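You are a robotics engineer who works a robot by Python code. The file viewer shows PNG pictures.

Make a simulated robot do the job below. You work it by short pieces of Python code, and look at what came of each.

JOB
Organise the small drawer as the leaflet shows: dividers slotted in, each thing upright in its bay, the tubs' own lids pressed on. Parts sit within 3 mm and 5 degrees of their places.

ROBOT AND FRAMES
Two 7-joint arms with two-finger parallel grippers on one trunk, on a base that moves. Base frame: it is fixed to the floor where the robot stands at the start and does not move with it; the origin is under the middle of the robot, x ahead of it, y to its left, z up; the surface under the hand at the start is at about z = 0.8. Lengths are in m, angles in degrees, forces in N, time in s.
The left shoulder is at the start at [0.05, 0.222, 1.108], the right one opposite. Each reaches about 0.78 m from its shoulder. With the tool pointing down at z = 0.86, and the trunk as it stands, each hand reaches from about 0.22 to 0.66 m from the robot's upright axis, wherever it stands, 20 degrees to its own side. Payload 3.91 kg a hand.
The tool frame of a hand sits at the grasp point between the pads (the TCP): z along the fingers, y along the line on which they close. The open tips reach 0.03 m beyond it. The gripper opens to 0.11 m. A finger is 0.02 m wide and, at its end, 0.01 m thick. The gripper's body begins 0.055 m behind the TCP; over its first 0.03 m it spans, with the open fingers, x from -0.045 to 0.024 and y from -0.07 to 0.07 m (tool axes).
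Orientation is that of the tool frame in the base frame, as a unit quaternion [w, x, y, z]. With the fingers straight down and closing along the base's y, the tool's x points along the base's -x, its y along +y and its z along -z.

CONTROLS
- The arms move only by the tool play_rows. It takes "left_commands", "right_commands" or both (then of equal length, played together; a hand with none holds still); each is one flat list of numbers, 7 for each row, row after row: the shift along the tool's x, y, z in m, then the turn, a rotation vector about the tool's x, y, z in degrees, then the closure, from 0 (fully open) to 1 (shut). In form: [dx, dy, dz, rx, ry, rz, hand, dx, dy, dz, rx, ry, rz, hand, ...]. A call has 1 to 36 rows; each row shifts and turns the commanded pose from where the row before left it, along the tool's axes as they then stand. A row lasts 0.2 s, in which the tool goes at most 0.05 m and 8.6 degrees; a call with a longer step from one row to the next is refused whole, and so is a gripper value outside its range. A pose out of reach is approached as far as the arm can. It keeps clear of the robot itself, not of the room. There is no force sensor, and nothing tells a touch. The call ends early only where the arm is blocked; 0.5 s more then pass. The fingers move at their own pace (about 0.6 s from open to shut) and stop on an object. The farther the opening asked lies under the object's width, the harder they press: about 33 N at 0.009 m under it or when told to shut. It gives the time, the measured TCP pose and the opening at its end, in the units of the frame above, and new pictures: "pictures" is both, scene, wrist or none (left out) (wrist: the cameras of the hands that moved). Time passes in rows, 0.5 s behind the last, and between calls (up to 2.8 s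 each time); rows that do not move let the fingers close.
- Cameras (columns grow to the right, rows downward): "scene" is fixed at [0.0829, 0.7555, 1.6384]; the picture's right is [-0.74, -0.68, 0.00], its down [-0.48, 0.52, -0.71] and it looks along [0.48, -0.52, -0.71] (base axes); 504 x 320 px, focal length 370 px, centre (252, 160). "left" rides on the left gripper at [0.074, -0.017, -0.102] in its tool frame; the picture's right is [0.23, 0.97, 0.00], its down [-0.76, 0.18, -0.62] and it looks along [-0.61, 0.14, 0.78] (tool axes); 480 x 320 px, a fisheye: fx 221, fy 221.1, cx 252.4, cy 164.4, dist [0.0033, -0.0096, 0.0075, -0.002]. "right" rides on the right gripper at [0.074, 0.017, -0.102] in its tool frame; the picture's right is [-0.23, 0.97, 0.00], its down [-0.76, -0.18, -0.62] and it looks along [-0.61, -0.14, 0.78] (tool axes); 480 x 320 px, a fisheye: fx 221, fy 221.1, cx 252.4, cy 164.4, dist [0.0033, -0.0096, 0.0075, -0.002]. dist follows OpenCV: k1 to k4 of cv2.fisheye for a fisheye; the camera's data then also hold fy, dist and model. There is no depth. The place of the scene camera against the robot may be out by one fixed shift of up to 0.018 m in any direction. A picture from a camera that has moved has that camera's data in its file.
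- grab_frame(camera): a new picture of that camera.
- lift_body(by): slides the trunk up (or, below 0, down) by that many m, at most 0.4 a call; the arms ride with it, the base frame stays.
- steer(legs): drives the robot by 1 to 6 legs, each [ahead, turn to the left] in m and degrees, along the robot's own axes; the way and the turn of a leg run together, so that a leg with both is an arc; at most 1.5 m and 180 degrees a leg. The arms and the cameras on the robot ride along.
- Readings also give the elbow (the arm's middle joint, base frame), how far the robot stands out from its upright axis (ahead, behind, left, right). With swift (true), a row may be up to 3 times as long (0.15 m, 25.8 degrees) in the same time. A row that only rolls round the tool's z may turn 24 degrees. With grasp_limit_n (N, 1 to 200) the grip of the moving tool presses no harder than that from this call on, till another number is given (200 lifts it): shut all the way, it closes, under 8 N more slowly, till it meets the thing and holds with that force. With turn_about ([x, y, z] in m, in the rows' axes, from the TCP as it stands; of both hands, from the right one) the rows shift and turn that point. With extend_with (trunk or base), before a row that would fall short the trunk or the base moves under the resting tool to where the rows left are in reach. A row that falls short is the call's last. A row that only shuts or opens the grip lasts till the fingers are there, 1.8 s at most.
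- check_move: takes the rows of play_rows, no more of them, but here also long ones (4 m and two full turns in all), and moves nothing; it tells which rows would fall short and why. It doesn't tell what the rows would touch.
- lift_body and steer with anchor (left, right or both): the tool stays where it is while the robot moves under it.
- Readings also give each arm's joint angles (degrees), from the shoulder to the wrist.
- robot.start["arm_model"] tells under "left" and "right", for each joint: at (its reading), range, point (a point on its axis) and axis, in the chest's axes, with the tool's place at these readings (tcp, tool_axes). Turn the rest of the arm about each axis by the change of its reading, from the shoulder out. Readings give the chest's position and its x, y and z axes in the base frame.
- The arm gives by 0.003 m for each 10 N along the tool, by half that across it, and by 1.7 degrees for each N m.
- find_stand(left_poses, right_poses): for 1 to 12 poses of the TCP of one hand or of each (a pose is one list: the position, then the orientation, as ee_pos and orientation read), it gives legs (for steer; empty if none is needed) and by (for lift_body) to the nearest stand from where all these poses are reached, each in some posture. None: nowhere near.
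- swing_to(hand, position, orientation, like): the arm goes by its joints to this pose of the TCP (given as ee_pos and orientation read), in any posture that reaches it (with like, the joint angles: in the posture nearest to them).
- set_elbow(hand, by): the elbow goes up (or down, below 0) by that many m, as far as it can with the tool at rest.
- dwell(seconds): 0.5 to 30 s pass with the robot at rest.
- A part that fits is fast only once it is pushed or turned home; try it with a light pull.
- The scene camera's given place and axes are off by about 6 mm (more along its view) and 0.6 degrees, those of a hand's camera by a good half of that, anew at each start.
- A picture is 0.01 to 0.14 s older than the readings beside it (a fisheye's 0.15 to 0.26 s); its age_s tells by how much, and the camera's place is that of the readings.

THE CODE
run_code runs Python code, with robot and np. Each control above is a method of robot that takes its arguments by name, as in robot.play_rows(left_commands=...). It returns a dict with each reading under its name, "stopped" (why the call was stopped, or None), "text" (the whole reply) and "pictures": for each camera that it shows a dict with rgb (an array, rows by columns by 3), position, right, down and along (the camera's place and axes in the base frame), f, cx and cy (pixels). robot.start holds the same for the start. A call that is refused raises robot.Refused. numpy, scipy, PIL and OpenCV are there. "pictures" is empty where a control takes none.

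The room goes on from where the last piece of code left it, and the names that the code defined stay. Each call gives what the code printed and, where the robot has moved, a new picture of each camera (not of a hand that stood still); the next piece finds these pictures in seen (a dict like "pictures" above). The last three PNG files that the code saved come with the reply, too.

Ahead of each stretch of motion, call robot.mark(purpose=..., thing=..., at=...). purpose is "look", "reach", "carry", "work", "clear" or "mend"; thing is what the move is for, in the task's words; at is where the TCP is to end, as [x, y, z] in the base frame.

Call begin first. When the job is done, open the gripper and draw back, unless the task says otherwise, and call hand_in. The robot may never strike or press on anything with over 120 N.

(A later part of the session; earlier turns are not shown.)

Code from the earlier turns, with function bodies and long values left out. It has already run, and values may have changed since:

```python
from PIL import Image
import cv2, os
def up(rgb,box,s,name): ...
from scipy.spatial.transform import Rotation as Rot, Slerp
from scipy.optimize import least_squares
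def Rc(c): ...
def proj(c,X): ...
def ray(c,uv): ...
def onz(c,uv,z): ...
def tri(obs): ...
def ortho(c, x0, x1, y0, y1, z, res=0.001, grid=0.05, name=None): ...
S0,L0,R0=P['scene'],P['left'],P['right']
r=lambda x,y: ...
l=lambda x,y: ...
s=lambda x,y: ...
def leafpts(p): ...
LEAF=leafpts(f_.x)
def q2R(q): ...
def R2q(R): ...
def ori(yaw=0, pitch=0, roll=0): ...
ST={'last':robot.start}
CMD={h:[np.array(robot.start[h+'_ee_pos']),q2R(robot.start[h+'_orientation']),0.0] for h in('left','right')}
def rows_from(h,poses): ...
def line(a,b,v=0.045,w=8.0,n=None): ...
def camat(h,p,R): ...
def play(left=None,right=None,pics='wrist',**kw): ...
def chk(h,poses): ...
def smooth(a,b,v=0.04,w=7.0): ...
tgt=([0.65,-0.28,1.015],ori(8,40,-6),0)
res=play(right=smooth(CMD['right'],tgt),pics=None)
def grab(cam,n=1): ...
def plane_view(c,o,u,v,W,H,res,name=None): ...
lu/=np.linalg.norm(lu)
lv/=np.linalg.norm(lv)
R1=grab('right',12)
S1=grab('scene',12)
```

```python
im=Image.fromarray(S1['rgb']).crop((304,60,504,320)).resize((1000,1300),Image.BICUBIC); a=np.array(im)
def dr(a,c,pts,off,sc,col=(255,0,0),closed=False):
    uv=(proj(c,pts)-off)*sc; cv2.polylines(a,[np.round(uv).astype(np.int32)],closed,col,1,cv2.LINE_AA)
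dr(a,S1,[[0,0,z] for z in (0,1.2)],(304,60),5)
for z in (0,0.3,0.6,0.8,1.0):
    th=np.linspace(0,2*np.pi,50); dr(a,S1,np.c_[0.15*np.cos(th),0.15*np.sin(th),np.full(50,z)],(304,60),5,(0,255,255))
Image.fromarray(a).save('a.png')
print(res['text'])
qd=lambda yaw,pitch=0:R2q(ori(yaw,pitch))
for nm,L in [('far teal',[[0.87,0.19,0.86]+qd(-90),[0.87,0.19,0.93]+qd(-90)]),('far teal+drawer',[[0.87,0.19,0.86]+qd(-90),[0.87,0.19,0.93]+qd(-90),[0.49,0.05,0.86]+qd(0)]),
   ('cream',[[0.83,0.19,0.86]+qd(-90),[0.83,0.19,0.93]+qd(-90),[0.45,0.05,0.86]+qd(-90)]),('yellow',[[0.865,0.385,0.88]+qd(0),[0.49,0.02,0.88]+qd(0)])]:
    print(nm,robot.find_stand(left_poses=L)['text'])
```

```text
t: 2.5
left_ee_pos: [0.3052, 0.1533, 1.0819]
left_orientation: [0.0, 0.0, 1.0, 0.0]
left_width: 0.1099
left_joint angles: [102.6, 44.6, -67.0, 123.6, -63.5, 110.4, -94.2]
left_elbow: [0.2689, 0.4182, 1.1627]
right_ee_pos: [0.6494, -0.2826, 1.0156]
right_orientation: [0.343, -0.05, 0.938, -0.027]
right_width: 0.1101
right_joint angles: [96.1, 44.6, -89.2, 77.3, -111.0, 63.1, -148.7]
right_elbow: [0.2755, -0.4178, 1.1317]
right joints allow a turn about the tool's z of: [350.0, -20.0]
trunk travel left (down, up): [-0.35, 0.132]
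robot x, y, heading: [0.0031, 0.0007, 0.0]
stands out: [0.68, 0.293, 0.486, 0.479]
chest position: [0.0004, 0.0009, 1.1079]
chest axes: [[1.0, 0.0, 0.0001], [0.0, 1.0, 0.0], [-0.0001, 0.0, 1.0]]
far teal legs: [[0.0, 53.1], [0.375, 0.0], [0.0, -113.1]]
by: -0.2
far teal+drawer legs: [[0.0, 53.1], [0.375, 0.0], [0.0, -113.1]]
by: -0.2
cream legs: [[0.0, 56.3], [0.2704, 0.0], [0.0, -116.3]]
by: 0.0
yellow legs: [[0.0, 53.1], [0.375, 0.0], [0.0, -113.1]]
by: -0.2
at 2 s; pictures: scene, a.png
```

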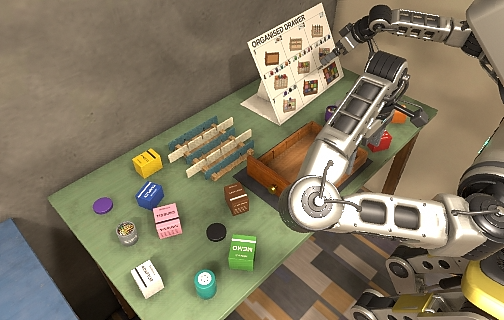

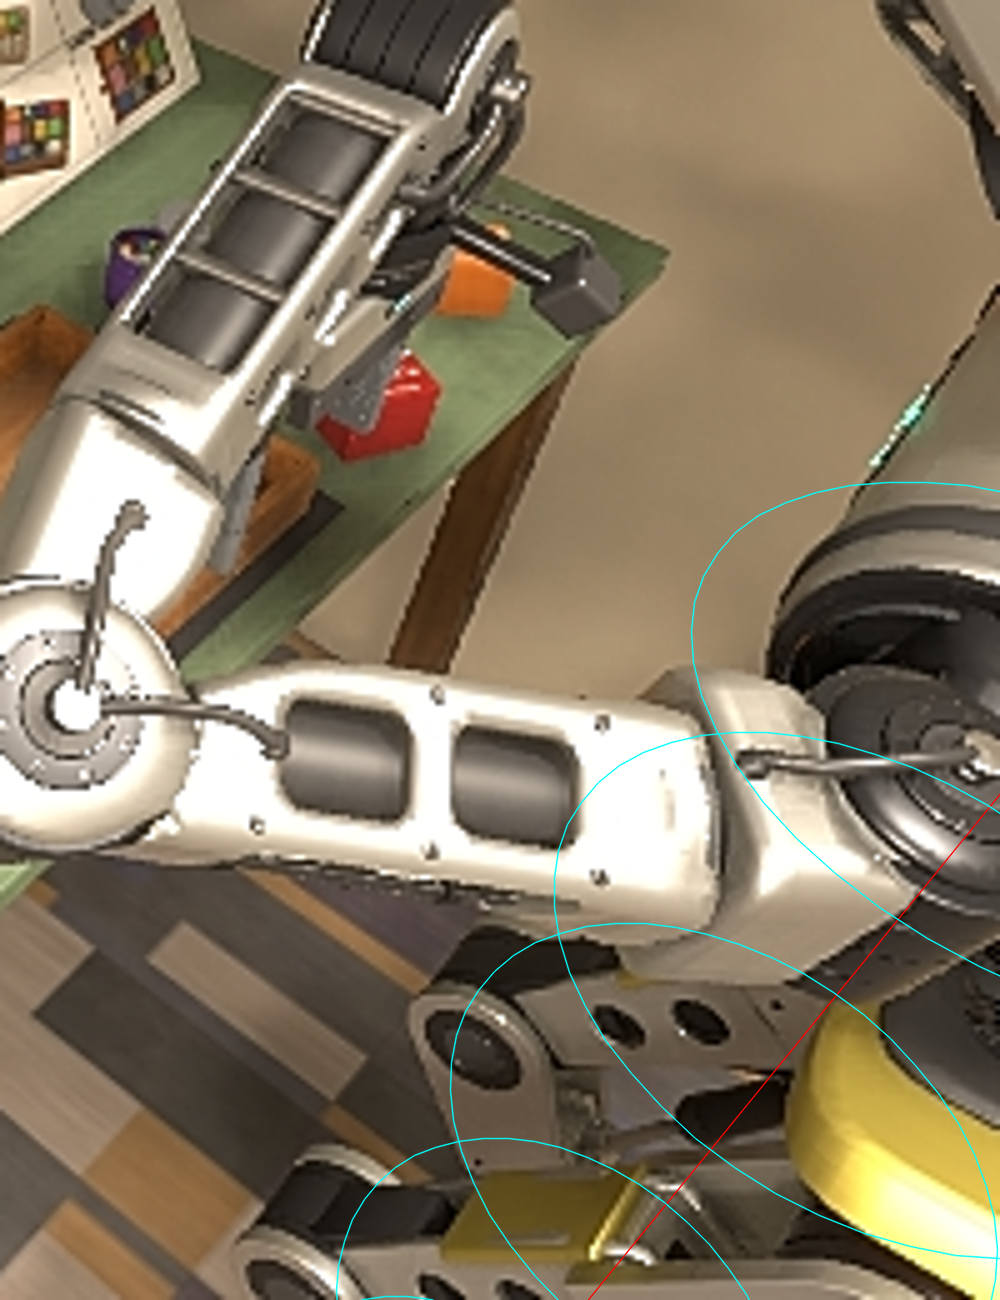

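```python
def ony(c,uv,y):
    d=ray(c,uv); t=(y-c['position'][1])/d[:,1]; return c['position']+d*t[:,None]
for nm,uv in [('chest light',(484,145)),('yellow hip',(462,282)),('yellow hip top',(472,262)),('R knee',(388,262)),('L knee',(354,305))]:
    print(nm,[ony(S1,uv,y)[0].round(3).tolist() for y in(-0.12,0,0.08,0.15)])
AM=robot.start['arm_model']
def fk(h,q,all_=False):
    m=AM[h]; R=np.eye(3); t=np.zeros(3); ax=[];pt=[]
    for i in range(7):
        a=np.array(m['axis'][i]);a/=np.linalg.norm(a); p=np.array(m['point'][i])
        ax.append(R@a); pt.append(R@p+t)
        Ri=Rot.from_rotvec(a*np.radians(q[i]-m['at'][i])).as_matrix()
        t=t+R@(p-Ri@p); R=R@Ri
    T=np.array(m['tool_axes']).T
    if all_: return R@np.array(m['tcp'])+t,R@T,np.array(ax),np.array(pt)
    return R@np.array(m['tcp'])+t,R@T
pp,RR=fk('right',res['right_joint angles']); print(pp+[0,0,1.108],R2q(Rot.from_matrix(RR)), 'cam-derived',R1['position']-q2R(res['right_orientation']).apply([0.074,0.017,-0.102]),CMD['right'][0])
def ik(h,p,R,q0,it=80):
    rg=np.array(AM[h]['range']); q=np.array(q0,float); Rm=R.as_matrix()
    for k in range(it):
        a,B,ax,pt=fk(h,q,True); e=np.r_[p-a,0.2*Rot.from_matrix(Rm@B.T).as_rotvec()]
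        if np.linalg.norm(e)<3e-4: break
        J=np.r_[np.cross(ax,a-pt).T,0.2*ax.T]
        w=np.ones(7)
        for _ in range(2):
            dq=(w[:,None]*J.T)@np.linalg.solve(J@(w[:,None]*J.T)+1e-4*np.eye(6),e)
            lim=((q<=rg[:,0]+3.01)&(dq<0))|((q>=rg[:,1]-3.01)&(dq>0)); w[lim]=0
        dq=np.degrees(dq); dq*=min(1,15/np.abs(dq).max()); q=np.clip(q+dq,rg[:,0]+3,rg[:,1]-3)
    return q,np.linalg.norm(e)
def tochest(stand,p,R):
    x,y,hd,z=stand; Rz=Rot.from_euler('z',hd,degrees=True); return Rz.inv().apply(np.array(p)-[x,y,1.108+z]),Rz.inv()*R
def reach(h,stand,p,R,q0=None):
    pc,Rc_=tochest(stand,p,R); return ik(h,pc,Rc_,AM[h]['at'] if q0 is None else q0)
m=AM['left']; print(np.linalg.norm(np.diff(np.array(m['point']),axis=0),axis=1))
for z in (0,0.12):
  for yaw in (0,-90,90):
    print('trunk',z,'yaw',yaw)
    for x in np.arange(0.7,0.14,-0.05):
        print('%.2f '%x+''.join('#' if reach('left',(0,0,0,z),[x,y,0.87],ori(yaw))[1]<1e-3 else '.' for y in np.arange(0.65,-0.31,-0.05)))
```

```text
chest light [[0.116, -0.12, 1.022], [0.112, 0.0, 1.106], [0.109, 0.08, 1.163], [0.106, 0.15, 1.212]]
yellow hip [[-0.034, -0.12, 0.513], [-0.018, 0.0, 0.667], [-0.007, 0.08, 0.77], [0.002, 0.15, 0.86]]
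yellow hip top [[-0.02, -0.12, 0.623], [-0.006, 0.0, 0.762], [0.004, 0.08, 0.855], [0.012, 0.15, 0.936]]
R knee [[0.189, -0.12, 0.372], [0.174, -0.0, 0.546], [0.165, 0.08, 0.662], [0.156, 0.15, 0.763]]
L knee [[0.236, -0.12, -0.081], [0.215, 0.0, 0.155], [0.201, 0.08, 0.312], [0.188, 0.15, 0.449]]
[ 0.6487 -0.2812  1.0181] [np.float64(0.34316749596718343), np.float64(-0.05115242205557485), np.float64(0.9374821292464263), np.float64(-0.0273268507707749)] cam-derived [ 0.6466 -0.2831  1.0167] [ 0.65  -0.28   1.015]
[0.0644 0.0893 0.2093 0.0943 0.1958 0.055 ]
trunk 0 yaw 0
0.70 ....................
0.65 ....................
0.60 .......######.......
0.55 ......#########.....
0.50 .....###########....
0.45 ....#############...
0.40 ....#############...
0.35 ....#############...
0.30 ....#############...
0.25 ....###....######...
0.20 ....##......#####...
0.15 .............###....
trunk 0 yaw -90
0.70 ....................
0.65 ....................
0.60 ....................
0.55 ....................
0.50 ....................
0.45 ....................
0.40 ....................
0.35 #...................
0.30 ##...........####...
0.25 ##.........######...
0.20 ............#####...
0.15 .............###....
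trunk 0 yaw 90
0.70 ....................
0.65 ....................
0.60 .....########.......
0.55 ...############.....
0.50 ..##############....
0.45 #################...
0.40 #################...
0.35 #################...
0.30 #################...
0.25 #######....######...
0.20 ######......#####...
0.15 #####........###....
trunk 0.12 yaw 0
0.70 ....................
0.65 ....................
0.60 ........####........
0.55 ......########......
0.50 .....###########....
0.45 ....############....
0.40 ....#############...
0.35 ....#############...
0.30 ....#############...
0.25 ...##############...
0.20 ...#####..#######...
0.15 ...####.....#####...
trunk 0.12 yaw -90
0.70 ....................
0.65 ....................
0.60 ....................
0.55 ....................
0.50 ....................
0.45 ....................
0.40 ....................
0.35 ....................
0.30 ..#.......######....
0.25 .###......#######...
0.20 ....#.....#######...
0.15 ............#####...
trunk 0.12 yaw 90
0.70 ....................
0.65 ....................
0.60 .......#####........
0.55 ....##########......
0.50 ..##############....
0.45 .###############....
0.40 #################...
0.35 #################...
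0.30 #################...
0.25 #################...
0.20 ########..#######...
0.15 #######.....#####...
at 2 s; pictures: none, as the robot has not moved
```

```python
def legs2stand(legs,st=(0,0,0)):
    x,y,h=st; h=np.radians(h)
    for a,t in legs:
        t=np.radians(t)
        if abs(t)<1e-6: x+=a*np.cos(h);y+=a*np.sin(h)
        else: x+=a/t*(np.sin(h+t)-np.sin(h)); y+=-a/t*(np.cos(h+t)-np.cos(h))
        h+=t
    return round(x,3),round(y,3),round(np.degrees(h),1)
for nm,L,Rr in [('far teal',[[0.87,0.19,0.86]+qd(90),[0.87,0.19,0.93]+qd(90)],None),('far teal+drawer',[[0.87,0.19,0.86]+qd(90),[0.87,0.19,0.93]+qd(90),[0.49,0.05,0.86]+qd(0),[0.45,0.05,0.86]+qd(90)],None),
   ('both .8',[[0.8,0.22,0.86]+qd(90)],[[0.8,-0.22,0.86]+qd(-90)]),('both .87',[[0.87,0.22,0.86]+qd(90)],[[0.87,-0.22,0.86]+qd(-90)]),('both .95',[[0.95,0.22,0.86]+qd(90)],[[0.95,-0.22,0.86]+qd(-90)]),('one .97',[[0.97,0.22,0.86]+qd(90)],None)]:
    a=robot.find_stand(left_poses=L,**({'right_poses':Rr} if Rr else {})); print(nm,a['text'].replace('\n',' '), legs2stand(a['legs']) if a.get('legs') is not None else None)
```

```text
far teal legs: [[0.0, 53.1], [0.375, 0.0], [0.0, -113.1]] by: -0.2 (np.float64(0.225), np.float64(0.3), np.float64(-60.0))
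far teal+drawer legs: [[0.0, 56.3], [0.2704, 0.0], [0.0, -116.3]] by: 0.0 (np.float64(0.15), np.float64(0.225), np.float64(-60.0))
both .8 legs: [[0.225, 0.0]] by: -0.2 (np.float64(0.225), np.float64(0.0), np.float64(0.0))
both .87 legs: None by: None None
both .95 legs: None by: None None
one .97 legs: None by: None None
at 2 s; pictures: scene
```

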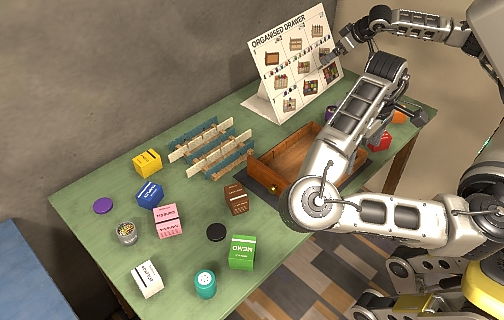

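```python
def reach_any(h,stand,p,R,seeds=4):
    rg=np.array(AM[h]['range']); rs=np.random.RandomState(0)
    for k in range(seeds):
        q0=np.array(AM[h]['at'])+ (0 if k==0 else rs.randn(7)*25)
        q,e=reach(h,stand,p,R,np.clip(q0,rg[:,0]+5,rg[:,1]-5))
        if e<1e-3: return True
    return False
PL={'tealF':('left',[0.87,0.19,0.86],90),'tealN':('left',[0.69,0.19,0.86],90),'creamN_pl':('left',[0.45,0.045,0.86],90),'t1':('left',[0.49,0.11,0.86],0),'t3':('left',[0.49,-0.02,0.86],0),
'shaker':('left',[0.435,0.533,0.87],90),'green':('left',[0.435,0.41,0.87],50),'yellow':('left',[0.865,0.385,0.87],90),'plid':('left',[0.835,0.565,0.83],90),'white':('left',[0.55,0.62,0.87],90),
'bluebay':('left',[0.415,0.145,0.87],90),'pinkbay':('left',[0.49,0.145,0.87],90),'greybay':('left',[0.415,0.075,0.87],90),'whitebay':('left',[0.415,-0.06,0.87],90),'greenbay':('left',[0.49,-0.06,0.87],0),
'red':('right',[0.4,-0.19,0.87],-90),'orange':('right',[0.42,-0.37,0.87],-50),'btub':('right',[0.58,-0.45,0.87],-90),'orangebay':('right',[0.56,0.145,0.87],-90),'purpbay':('right',[0.56,0.01,0.87],-90)}
for st in [(0.18,0.11,-25,0),(0.18,0.11,-25,0.07),(0.18,0.11,-25,0.12),(0.2,0.08,-15,0.0),(0.2,0.08,-15,0.1),(0.19,0.11,-20,0.08),(0.19,0.07,-20,0.08)]:
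    print(st,[k for k,(h,p,yw) in PL.items() if not reach_any(h,st,p,ori(yw))])
```

```text
(0.18, 0.11, -25, 0) ['green', 'plid', 'bluebay', 'pinkbay', 'orangebay']
(0.18, 0.11, -25, 0.07) ['green', 'plid', 'bluebay', 'orangebay']
(0.18, 0.11, -25, 0.12) ['plid', 'orangebay']
(0.2, 0.08, -15, 0.0) ['green', 'plid', 'bluebay', 'red']
(0.2, 0.08, -15, 0.1) ['tealF', 'plid', 'bluebay']
(0.19, 0.11, -20, 0.08) ['green', 'plid', 'bluebay']
(0.19, 0.07, -20, 0.08) ['green', 'plid', 'bluebay', 'orangebay']
at 2 s; pictures: none, as the robot has not moved
```

```python
tgt=([0.36,-0.19,0.97],ori(20),0)
path=smooth(CMD['right'],tgt); print(chk('right',path))
robot.mark(purpose='clear',thing='leaflet',at=tgt[0])
res=play(right=path,pics=None)
R2=grab('right',4)
up(R2['rgb'],(0,0,480,220),3,'a.png')
print(legs2stand([[0.03,42],[0.08,0],[0.11,-62]]))
print(res['text'])
```

```text
every row is in reach
right t 4.8 pos [0.3584, -0.1895, 0.9714] err mm [-1.6  0.5  1.4] rot err [-0.11 -0.02  0.15] w 0.1101 j [100.0, 54.1, -89.7, 123.1, -80.7, 93.9, -130.9]
(np.float64(0.19), np.float64(0.084), np.float64(-20.0))
t: 4.8
left_ee_pos: [0.3053, 0.1533, 1.0818]
left_orientation: [0.0, 0.0, 1.0, 0.0]
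left_width: 0.1099
left_joint angles: [102.7, 44.5, -66.9, 123.5, -63.4, 110.5, -94.2]
left_elbow: [0.2661, 0.417, 1.1658]
right_ee_pos: [0.3584, -0.1895, 0.9714]
right_orientation: [0.0, -0.175, 0.985, -0.001]
right_width: 0.1101
right_joint angles: [100.0, 54.1, -89.7, 123.1, -80.7, 93.9, -130.9]
right_elbow: [0.2407, -0.4505, 1.1382]
right joints allow a turn about the tool's z of: [300.0, -40.0]
trunk travel left (down, up): [-0.35, 0.132]
robot x, y, heading: [0.0031, 0.0007, 0.0]
stands out: [0.406, 0.293, 0.486, 0.51]
chest position: [-0.0004, -0.0006, 1.1056]
chest axes: [[1.0, 0.0, 0.0], [0.0, 1.0, 0.0], [0.0, 0.0, 1.0]]
at 5 s; pictures: scene, right, a.png
```

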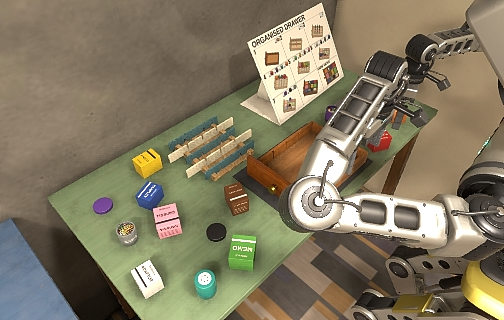

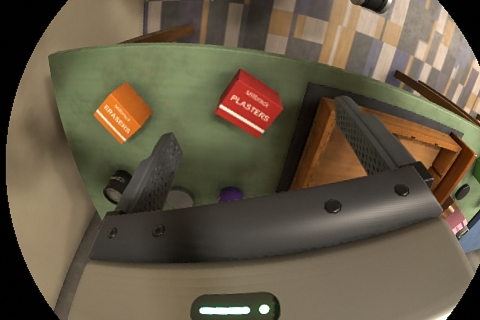

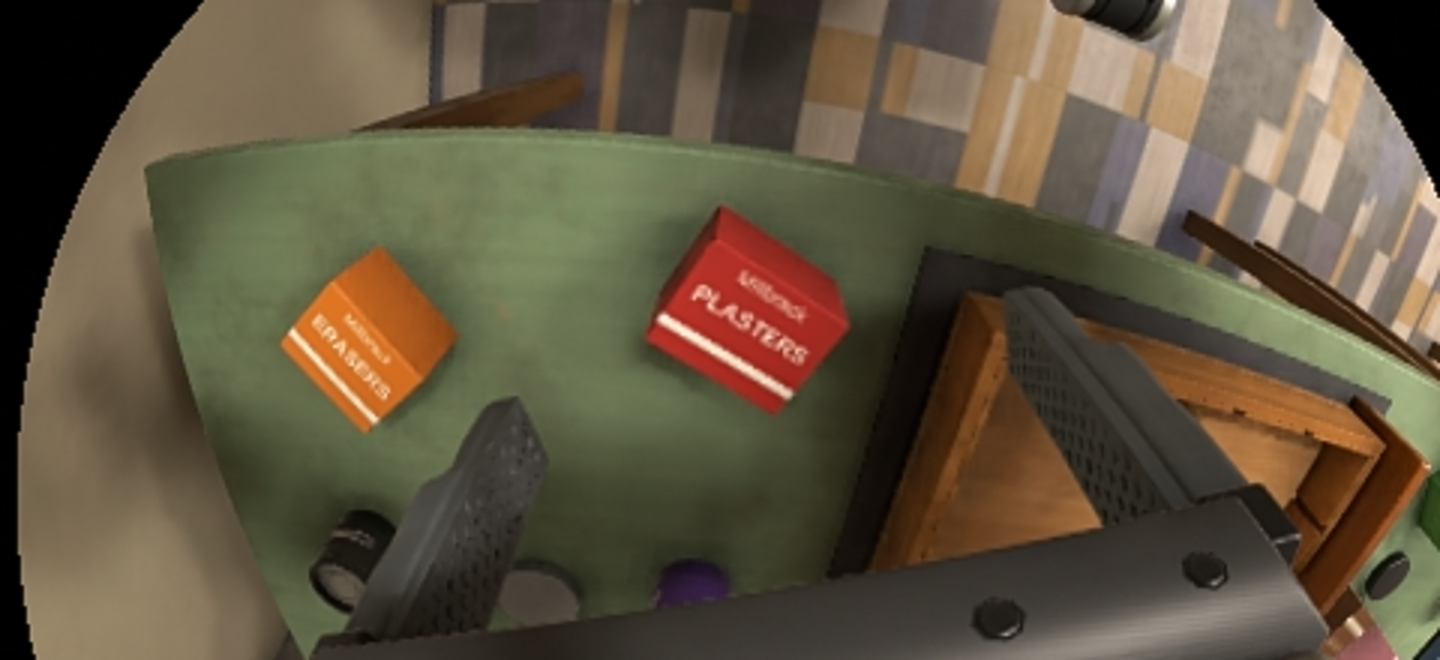

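```python
L0=grab('left',4); RES2=res
robot.mark(purpose='reach',thing='long divider',at=[0.53,0.12,1.15])
r1=robot.lift_body(by=0.07); print(r1['stopped'],r1['t'],r1['stands out'],r1['chest position'])
res=robot.steer(legs=[[0.03,42],[0.08,0],[0.11,-62]]); print(res['text'])
L3=grab('left',4);R3=grab('right',4);S3=grab('scene',4)
```

```text
None 6.2 [0.406, 0.293, 0.486, 0.511] [0.0008, 0.0003, 1.1788]
t: 12.0
left_ee_pos: [0.5293, 0.1236, 1.1527]
left_orientation: [-0.001, 0.174, 0.985, -0.001]
left_width: 0.1099
left_joint angles: [102.2, 44.6, -66.7, 123.7, -63.7, 110.5, -94.1]
left_elbow: [0.5882, 0.3851, 1.2346]
right_ee_pos: [0.4615, -0.2176, 1.0429]
right_orientation: [0.002, 0.001, 1.0, -0.001]
right_width: 0.1101
right_joint angles: [100.1, 54.2, -90.2, 123.0, -80.8, 93.3, -131.1]
right_elbow: [0.2591, -0.4208, 1.2133]
trunk travel left (down, up): [-0.42, 0.062]
robot x, y, heading: [0.1943, 0.0809, -20.1]
stands out: [0.406, 0.293, 0.486, 0.51]
chest position: [0.1892, 0.0836, 1.1785]
chest axes: [[0.939, -0.3438, 0.0003], [0.3438, 0.939, -0.0001], [-0.0002, 0.0002, 1.0]]
at 12 s; pictures: scene, right, left
```

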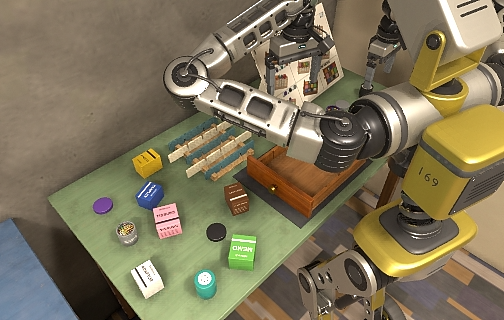

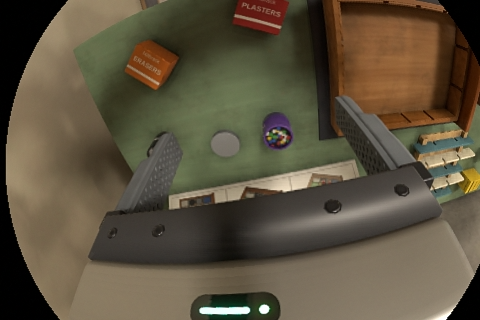

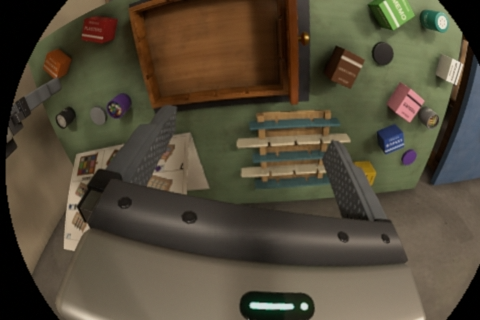

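```python
RES3=res
L3=grab('left',8);R3=grab('right',8);S3=grab('scene',8)
def zoom(c,box,sc,name=None,pts=None,lines=None,gam=1.0,tick=10):
    # pixel-centre convention: image coordinate u is at (u-box0+0.5)*sc
    x0,y0,x1,y1=box; a=c['rgb'][max(y0,0):y1,max(x0,0):x1]
    if gam!=1: a=(255*(a/255.)**gam).astype(np.uint8)
    a=cv2.resize(a,None,fx=sc,fy=sc,interpolation=cv2.INTER_CUBIC)
    T=lambda uv:(np.array(uv)-[x0,y0]+0.5)*sc-0.5
    if tick:
        for u in range((x0//tick+1)*tick,x1,tick):
            X=int(T([u,0])[0]); cv2.line(a,(X,0),(X,6),(255,255,0),1); 
            if sc*tick>=35 or u%(2*tick)==0: cv2.putText(a,str(u),(X-12,18),0,0.38,(255,255,0),1)
        for v in range((y0//tick+1)*tick,y1,tick):
            Y=int(T([0,v])[1]); cv2.line(a,(0,Y),(6,Y),(255,255,0),1); cv2.putText(a,str(v),(8,Y+4),0,0.38,(255,255,0),1)
    for ln in (lines or []):
        ln=np.array(ln,float); pl=np.concatenate([np.linspace(ln[i],ln[i+1],12) for i in range(len(ln)-1)])
        cv2.polylines(a,[np.round(T(proj(c,pl))*16).astype(np.int32)],False,(0,255,255),1,cv2.LINE_AA,4)
    if pts is not None:
        for p in T(pts): cv2.circle(a,(int(p[0]*16),int(p[1]*16)),24,(255,0,255),-1,cv2.LINE_AA,4)
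    if name: Image.fromarray(a).save(name)
    return a
zoom(L3,(110,0,370,200),5,'a.png',gam=0.8);zoom(R3,(290,0,480,200),6,'b.png',gam=0.8);zoom(S3,(220,130,390,235),8,'c.png',gam=0.8);
```

```text
at 12 s; pictures: a.png, b.png, c.png
```

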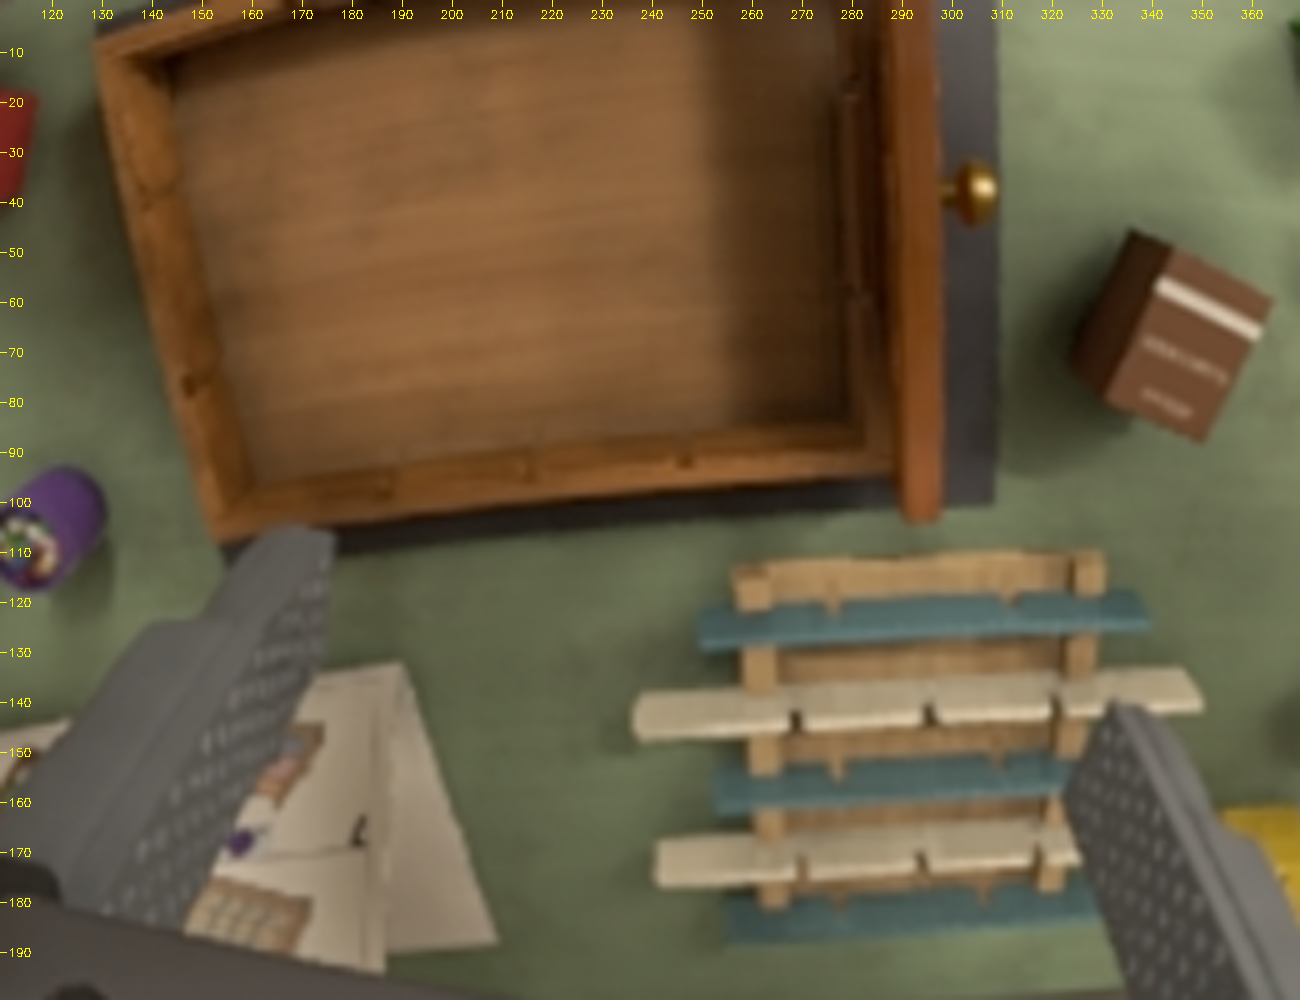

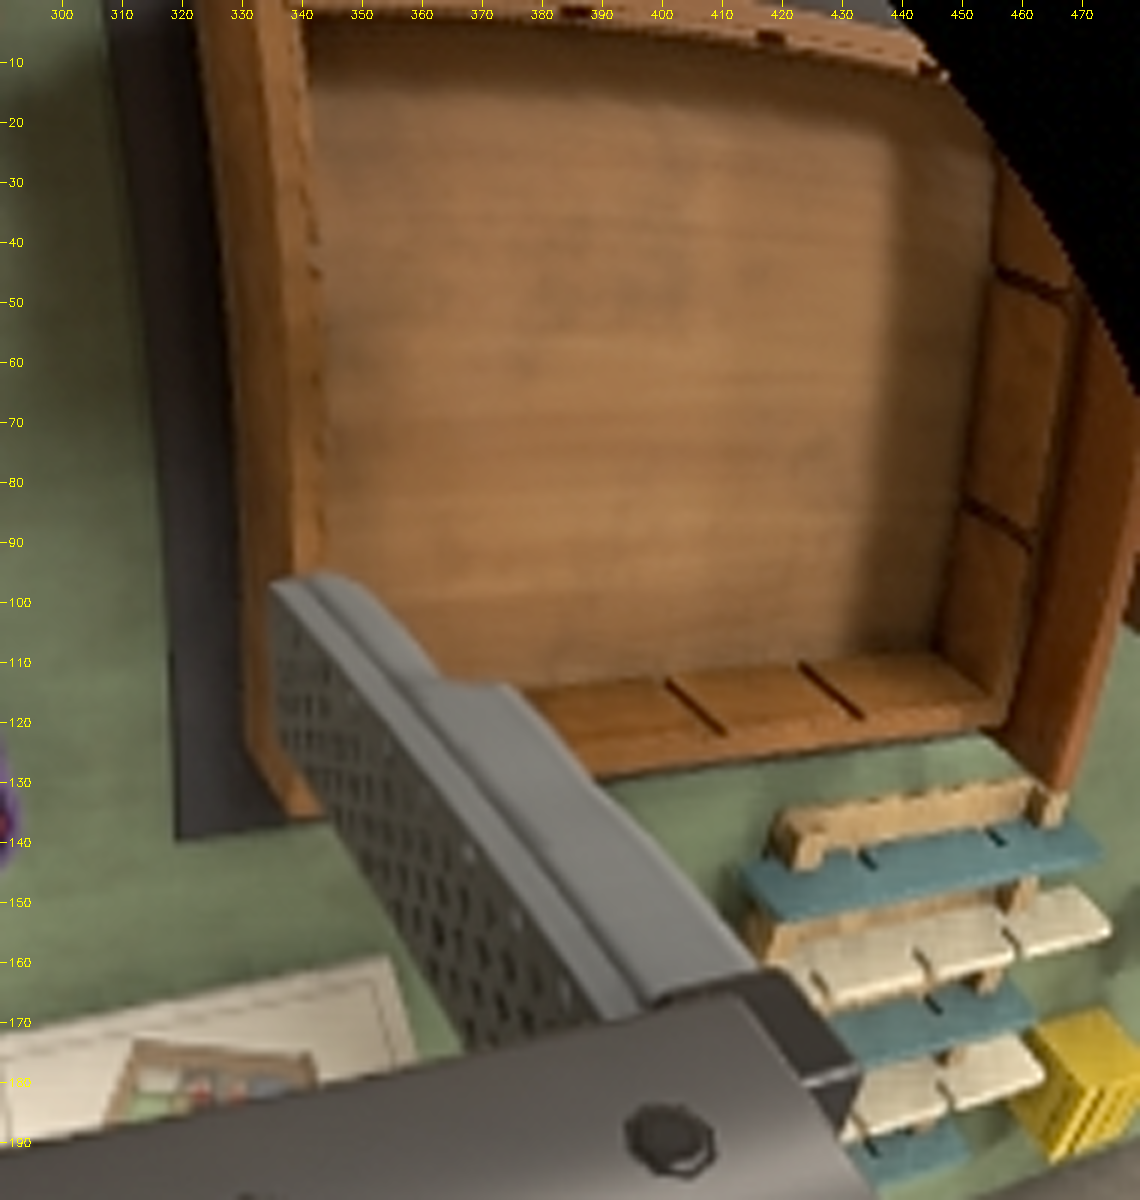

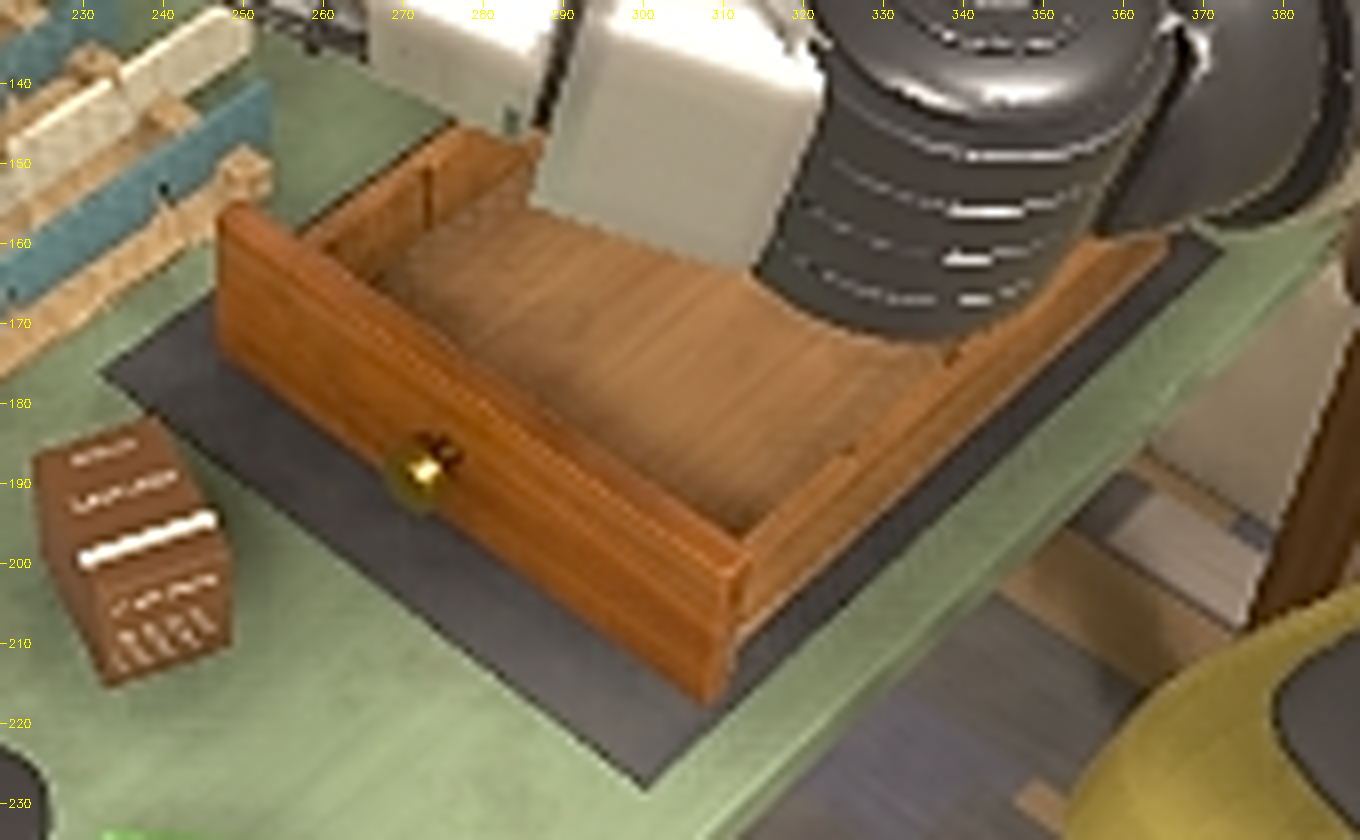

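```python
V={'L0':('left',L0),'R0':('right',R0),'R2':('right',R2),'L3':('left',L3),'R3':('right',R3),'S1':('scene',S1),'S3':('scene',S3),'R1':('right',R1)}
Z=lambda box,sc:(lambda X,Y:((X+0.5)/sc+box[0]-0.5,(Y+0.5)/sc+box[1]-0.5))
OB={}
def add(view,conv,**pts):
    for k,v in pts.items(): OB.setdefault(k,{})[view]=np.array(conv(*v))
add('L3',Z((110,0),5),matFL=(994,502),matFR=(221,566),dFR=(212,541),dNR=(97,57),c1R=(637,737),c1L=(1203,707),c1n0=(796,729),c1n1=(930,721),c1n2=(1058,716),c2R=(657,884),c2n0=(802,877),c2n1=(923,872),c2n2=(1040,865),leafBL=(402,662),br0=(1173,247),br1=(1273,297),br2=(1203,442),br3=(1108,400),knob=(977,193),pFo=(941,520),t1R=(700,648),t1L=(1151,627))
add('R3',Z((290,0),6),matFR=(176,841),dFR=(287,816),leafBL=(389,958),c1L=(1110,932),t1L=(1102,852))
add('S3',Z((220,130),8),matFL=(100,373),matNL=(646,792),matNR=(1224,252),br0=(225,530),br1=(78,582),br2=(32,455),br3=(157,417),knob=(418,477),pFo=(218,213),pNo=(727,572))
add('S1',Z((155,105),12),c1L=(372,795),c1R=(1145,286),c2L=(156,606),c2R=(922,143),c1n2=(603,641),c1n1=(785,524),c1n0=(955,413),c2n2=(388,472),c2n1=(564,363),c2n0=(732,261),matFL=(928,858),t1R=(1180,420),t1L=(595,820))
add('R0',Z((60,0),3.5),matNR=(645,147),matNL=(1252,114),matFR=(727,560),dFR=(760,557),dNR=(693,172),leafBL=(848,611))
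add('L0',Z((0,40),3),matNR=(340,93),matNL=(868,205),dNR=(331,143),knob=(787,385),pNo=(818,246))
add('R2',Z((0,0),3),matNR=(927,246),matNL=(1391,400),matFR=(829,575))
for k,o in OB.items():
    if len(o)>1:
        X,e=tri([(V[v][1],uv) for v,uv in o.items()]); print(k,X,list(o),np.array(e).tolist())
for nm,r_,c,h in [('R2',RES2,R2,'right'),('R3',RES3,R3,'right'),('L3',RES3,L3,'left'),('L0',RES2,L0,'left')]:
    Rq=q2R(r_[h+'_orientation']); print(nm,Rq.inv().apply(c['position']-r_[h+'_ee_pos']),(Rq.inv()*Rot.from_matrix(Rc(c))).as_rotvec(degrees=True))
print(res['pictures'].keys(), seen['left']['position'],L3['position'])
```

```text
matFL [0.6473 0.2338 0.7989] ['L3', 'S3', 'S1'] [[0.1, 0.4], [0.0, 0.0], [0.2, 0.2]]
matFR [ 0.626  -0.1257  0.7787] ['L3', 'R3', 'R0', 'R2'] [[3.3, -4.6], [-1.4, -6.2], [1.6, -5.1], [-8.5, 15.9]]
dFR [ 0.5991 -0.1051  0.8379] ['L3', 'R3', 'R0'] [[-0.2, -0.8], [-1.1, 0.6], [1.1, 0.4]]
dNR [ 0.3806 -0.0981  0.8339] ['L3', 'R0', 'L0'] [[-0.7, -2.4], [0.9, 5.5], [0.7, -2.5]]
c1R [0.7305 0.0626 0.8357] ['L3', 'S1'] [[0.1, 0.3], [0.2, 0.2]]
c1L [0.7405 0.3337 0.8324] ['L3', 'R3', 'S1'] [[0.5, -1.1], [-0.3, 1.6], [0.4, 0.4]]
c1n0 [0.7346 0.1349 0.8343] ['L3', 'S1'] [[-0.0, -0.1], [-0.0, -0.0]]
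c1n1 [0.7369 0.1966 0.8343] ['L3', 'S1'] [[-0.0, -0.1], [-0.1, -0.1]]
c1n2 [0.7408 0.258  0.8331] ['L3', 'S1'] [[-0.0, -0.2], [-0.1, -0.1]]
c2R [0.8234 0.0574 0.8327] ['L3', 'S1'] [[0.1, 0.5], [0.2, 0.3]]
c2n0 [0.826  0.1312 0.8332] ['L3', 'S1'] [[0.0, 0.1], [0.1, 0.1]]
c2n1 [0.8283 0.1929 0.8343] ['L3', 'S1'] [[-0.0, -0.2], [-0.1, -0.1]]
c2n2 [0.8304 0.2544 0.8346] ['L3', 'S1'] [[-0.1, -0.4], [-0.2, -0.3]]
leafBL [ 0.6952 -0.052   0.7953] ['L3', 'R3', 'R0'] [[-0.2, -0.7], [-1.0, 0.1], [1.0, 0.5]]
br0 [0.5235 0.292  0.8573] ['L3', 'S3'] [[0.5, 1.1], [0.7, 0.4]]
br1 [0.5453 0.3387 0.8518] ['L3', 'S3'] [[0.9, 2.1], [1.4, 0.8]]
br2 [0.6024 0.3098 0.8508] ['L3', 'S3'] [[0.0, 0.0], [0.0, 0.0]]
br3 [0.583  0.2677 0.8514] ['L3', 'S3'] [[-0.1, -0.3], [-0.2, -0.1]]
knob [0.5021 0.2195 0.8412] ['L3', 'S3', 'L0'] [[-0.8, -0.3], [-0.2, -0.0], [0.4, 0.2]]
pFo [0.6197 0.1959 0.8761] ['L3', 'S3'] [[0.0, 0.0], [0.0, 0.0]]
t1R [0.6866 0.097  0.8359] ['L3', 'S1'] [[-0.0, -0.1], [-0.0, -0.0]]
t1L [0.6935 0.3017 0.8316] ['L3', 'R3', 'S1'] [[0.5, -1.8], [-0.3, 2.4], [0.4, 0.5]]
matNL [0.3734 0.243  0.8001] ['S3', 'R0', 'L0', 'R2'] [[1.3, 0.0], [0.5, 1.1], [2.0, -3.0], [-1.4, 2.8]]
matNR [ 0.3604 -0.1164  0.7985] ['S3', 'R0', 'L0', 'R2'] [[0.7, 0.7], [1.5, 1.3], [-0.7, -2.0], [-0.7, 3.0]]
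pNo [0.3827 0.2028 0.8725] ['S3', 'L0'] [[0.2, 0.3], [-0.2, 0.6]]
R2 [ 0.0743  0.0172 -0.1036] [-27.4433 -34.5867  98.7286]
R3 [ 0.0732  0.0158 -0.1012] [-27.3977 -34.3698  98.6629]
L3 [ 0.0736 -0.0186 -0.1008] [-32.6243 -25.784   73.7827]
L0 [ 0.0736 -0.0177 -0.1022] [-32.4266 -25.7842  73.6511]
dict_keys(['scene']) [0.454  0.1315 1.2537] [0.454  0.1315 1.2537]
at 12 s; pictures: none, as the robot has not moved
```

```python
TC={'left':(np.array([0.0738,-0.0174,-0.102]),None),'right':(np.array([0.0738,0.0174,-0.102]),None)}
def resync(h,r_,c=None):
    R=q2R(r_[h+'_orientation']); p=np.array(r_[h+'_ee_pos'])
    if c is not None: p=0.5*(p+c['position']-R.apply(TC[h][0]))
    CMD[h]=[p,R,CMD[h][2]]
resync('left',RES3,L3); resync('right',RES3,R3)
G=lambda w:float(np.clip(1-w/0.11,0,1))
tgt=([0.737,0.197,0.925],ori(88),G(0.06))
path=smooth(CMD['left'],tgt,w=7.5); print(len(path),chk('left',path))
robot.mark(purpose='reach',thing='long divider',at=[0.737,0.197,0.845])
res=play(left=path,pics=None)
RD={}
def shot(name,h,n=6):
    c=grab(h,n); V[name]=(h,c); 
    if h!='scene':
        RD[name]=(ST['last'],[np.array(CMD[h][0]),CMD[h][1]])
        R=CMD[h][1]; print(name,'cam-derived minus cmd (mm)',((c['position']-R.apply(TC[h][0])-CMD[h][0])*1000).round(1),'rot',(R.inv()*Rot.from_matrix(Rc(c))).as_rotvec(degrees=True).round(2))
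    return c
L4=shot('L4','left')
zoom(L4,(60,0,480,230),3.5,'a.png');
```

```text
17 every row is in reach
left t 16.1 pos [0.7384, 0.1971, 0.9249] err mm [ 1.4  0.1 -0.1] rot err [-0.08 -0.08  0.06] w 0.0598 j [82.4, 54.7, -91.5, 91.8, -94.7, 82.2, -34.4]
L4 cam-derived minus cmd (mm) [-0.2  2.2 -0.6] rot [-32.23 -25.74  73.84]
at 16 s; pictures: scene, left, a.png
```

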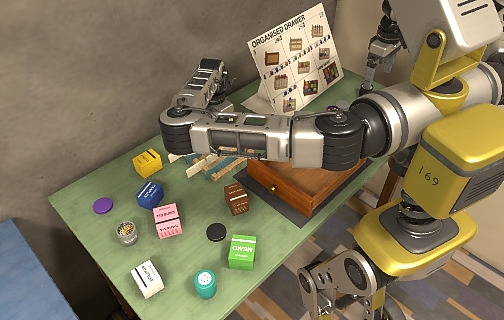

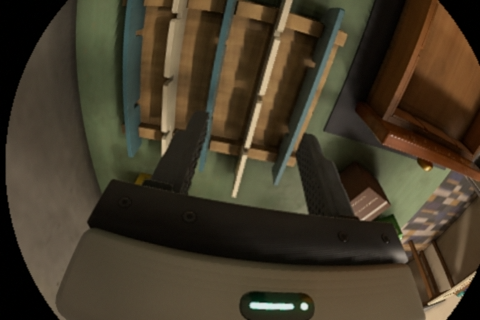

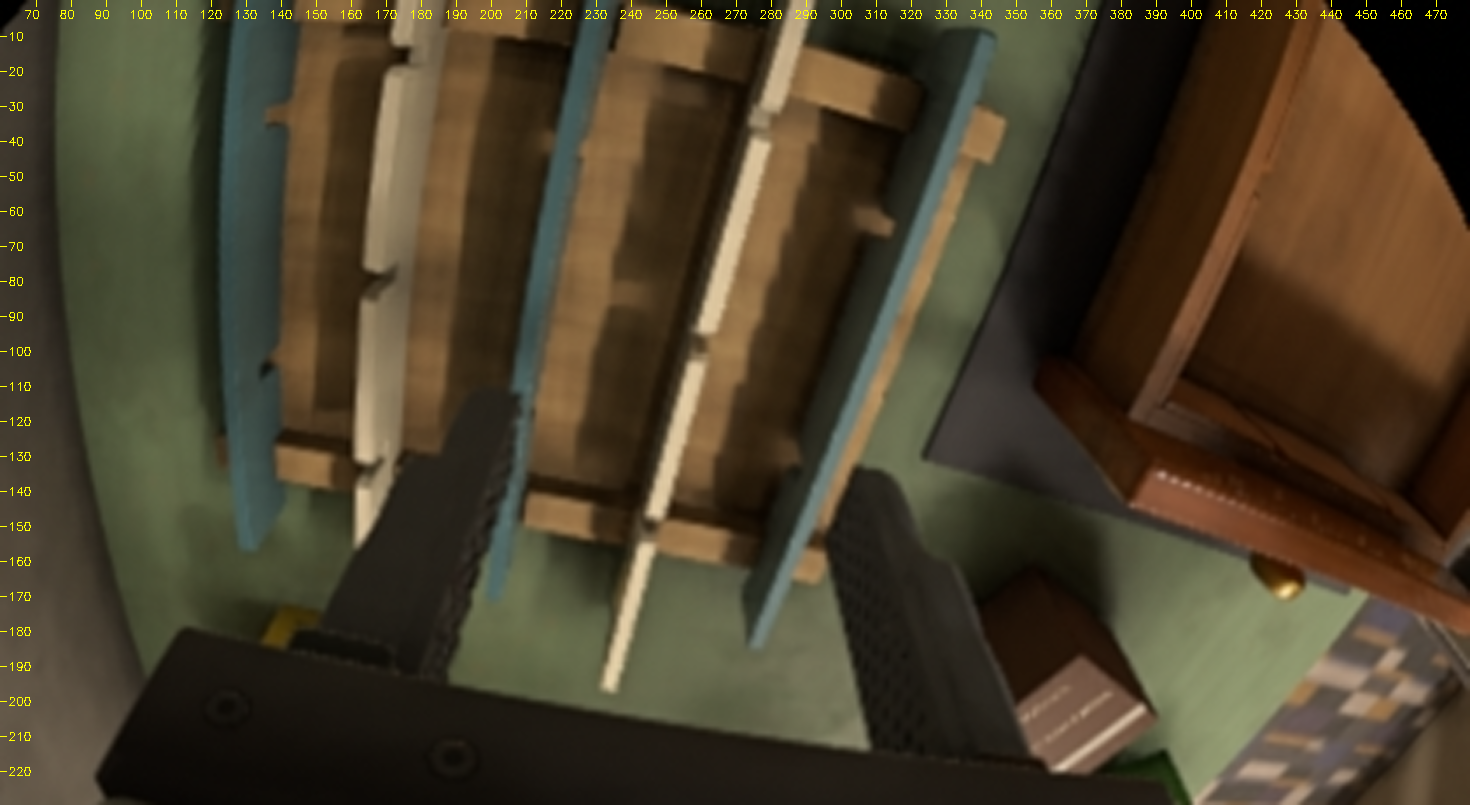

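```python
del OB['matFR']['R2']; del OB['dNR']; del OB['br0']['L3']; del OB['br1']['L3']
add('L4',Z((60,0),3.5),c1n0=(762,124),c1n1=(701,347),c1n2=(649,529),c1L=(608,691),c2n0=(395,55),c2n1=(370,281),c2n2=(362,472),t1R=(987,33),t1L=(758,647),matFL=(921,457),pFo=(1131,503),br3=(1081,656),knob=(1278,577))
def corr(c,m,d=None):
    # m: mount correction in camera axes (shift mm, turn deg); d: view correction in camera axes
    m=np.array(m,float)+(0 if d is None else np.array(d)); c=dict(c); R=Rc(c)
    c['position']=c['position']+R@(m[:3]/1000); R=R@Rot.from_rotvec(np.radians(m[3:])).as_matrix()
    c['right'],c['down'],c['along']=R.T; return c
def ba(OB,sv=(0.7,0.1),verbose=True):
    names=[k for k in OB if len(OB[k])>1]; views=sorted({v for k in names for v in OB[k]}); hv=[v for v in views if V[v][0]!='scene']
    X0=np.array([tri([(V[v][1],uv) for v,uv in OB[k].items()])[0] for k in names]); ci={'left':0,'right':1,'scene':2}
    def un(x): return x[:18].reshape(3,6),dict(zip(hv,x[18:18+6*len(hv)].reshape(-1,6))),x[18+6*len(hv):].reshape(-1,3)/1000+X0
    def f(x,rep=False):
        M,D,X=un(x); out=[]
        for v in views:
            c=corr(V[v][1],M[ci[V[v][0]]],D.get(v)); idx=[i for i,k in enumerate(names) if v in OB[k]]
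            e=proj(c,X[idx])-np.array([OB[names[i]][v] for i in idx]); out.append(e.ravel()/0.4)
            if rep: print(v,'rms %.2f'%np.sqrt((e**2).mean()),D.get(v,np.zeros(1)).round(2),[(names[i],q.round(1).tolist()) for i,q in zip(idx,e) if np.abs(q).max()>0.9])
        out+=[(M[:2]/[2,2,2,.3,.3,.3]).ravel(),M[2]/[10,10,10,.6,.6,.6]]+[D[v]/([sv[0]]*3+[sv[1]]*3) for v in hv]
        return np.concatenate(out)
    r_=least_squares(f,np.zeros(18+6*len(hv)+3*len(names)),loss='soft_l1',f_scale=2)
    M,D,X=un(r_.x); cov=np.linalg.inv(r_.jac.T@r_.jac)
    if verbose: f(r_.x,True); print('cost',r_.cost);print(M.round(2)); print(np.sqrt(np.diag(cov))[:18].reshape(3,6).round(2))
    return M,D,dict(zip(names,X))
M,D,XP=ba(OB)
for k,v in XP.items(): print(k,v)
```

```text
L0 rms 0.32 [ 0.76 -0.1  -0.33  0.04  0.1   0.06] []
L3 rms 0.25 [-0.74  0.1  -0.01 -0.02 -0.15 -0.08] []
L4 rms 0.13 [-0.04 -0.1   0.01  0.02  0.02 -0.02] []
R0 rms 0.15 [ 0.45 -0.07 -0.12 -0.01  0.1  -0.04] []
R2 rms 0.26 [-0.41  0.76  0.56 -0.09 -0.12  0.07] []
R3 rms 0.20 [-0.1  -0.53 -0.11  0.09  0.01  0.  ] []
S1 rms 0.19 [0.] []
S3 rms 0.29 [0.] []
cost 30.967543291560286
[[-0.2  -0.85 -3.45  0.29 -0.11 -0.37]
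 [-0.56  0.85  2.9  -0.1   0.    0.23]
 [ 6.98  2.93  4.78  0.08 -0.1   0.01]]
[[1.31 1.53 1.86 0.19 0.18 0.18]
 [1.68 1.64 2.01 0.21 0.18 0.18]
 [4.89 5.6  3.94 0.29 0.25 0.23]]
matFL [0.6437 0.2304 0.7963]
matFR [ 0.624  -0.1301  0.804 ]
dFR [ 0.5953 -0.1067  0.8443]
c1R [0.7273 0.059  0.8333]
c1L [0.7373 0.3299 0.8323]
c1n0 [0.7303 0.1327 0.8335]
c1n1 [0.7322 0.1941 0.8338]
c1n2 [0.7352 0.2553 0.8333]
c2R [0.8197 0.0544 0.8311]
c2n0 [0.8224 0.1282 0.8313]
c2n1 [0.8239 0.1899 0.8328]
c2n2 [0.8261 0.2515 0.833 ]
leafBL [ 0.6908 -0.0544  0.8012]
br2 [0.5971 0.3069 0.8504]
br3 [0.5785 0.2649 0.8501]
knob [0.4972 0.2181 0.8417]
pFo [0.6159 0.1925 0.8735]
t1R [0.683  0.0932 0.8344]
t1L [0.6895 0.2974 0.8323]
matNL [0.3742 0.2411 0.8001]
matNR [ 0.3606 -0.1176  0.7993]
pNo [0.3776 0.2019 0.8735]
at 16 s; pictures: none, as the robot has not moved
```

```python
CR={'left':Rot.from_rotvec([-32.43,-25.78,73.72],degrees=True),'right':Rot.from_rotvec([-27.42,-34.5,98.7],degrees=True)}
def nomR(h):
    sg=1 if h=='right' else -1
    B=Rot.from_euler('z',13.25*sg,degrees=True); a=np.radians(38.5)
    return B*Rot.from_matrix(np.array([[0,1,0],[-np.cos(a),0,-np.sin(a)],[-np.sin(a),0,np.cos(a)]]).T)
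for h in CR: print(h,nomR(h).as_rotvec(degrees=True),nomR(h).as_matrix().T.round(3).tolist())
CR={h:nomR(h) for h in CR}
def toolcam(h,c,m=np.zeros(6)):
    c=dict(c); c['position']=TC[h][0].copy(); c['right'],c['down'],c['along']=CR[h].as_matrix().T; return corr(c,m)
def fing(w):
    out=[]
    for sg in(-1,1):
        y=sg*w/2; out+=[[[0.01,y,-0.02],[0.01,y,0.03],[-0.01,y,0.03],[-0.01,y,-0.02]],[[0.01,y,0.03],[0.01,y+sg*0.01,0.03],[0.01,y+sg*0.01,0.01]]]
    return out
def hcat(ims):
    H=max(i.shape[0] for i in ims); return np.hstack([np.pad(i,((0,H-i.shape[0]),(0,6),(0,0))) for i in ims])
def vcat(ims):
    W=max(i.shape[1] for i in ims); return np.vstack([np.pad(i,((0,6),(0,W-i.shape[1]),(0,0))) for i in ims])
def save(a,n): Image.fromarray(a).save(n)
a=[];b=[]
for c,w,bx in[(L3,0.11,[(140,95,200,155),(305,130,365,190)]),(L4,0.06,[(170,100,230,160),(280,120,340,180)])]:
    a.append(hcat([zoom(toolcam('left',c),q,10,lines=fing(w),gam=0.6) for q in bx]))
save(vcat(a),'a.png')
for c,w,bx in[(R3,0.11,[(135,120,195,180),(320,85,380,145)]),(R1,0.11,[(135,120,195,180),(320,85,380,145)])]:
    b.append(hcat([zoom(toolcam('right',c),q,10,lines=fing(w),gam=0.6) for q in bx]))
save(vcat(b),'b.png')
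```

```text
left [-32.4839 -25.7233  73.6603] [[0.229, 0.973, -0.0], [-0.762, 0.179, -0.623], [-0.606, 0.143, 0.783]]
right [-27.3421 -34.5281  98.8733] [[-0.229, 0.973, 0.0], [-0.762, -0.179, -0.623], [-0.606, -0.143, 0.783]]
at 16 s; pictures: a.png, b.png
```

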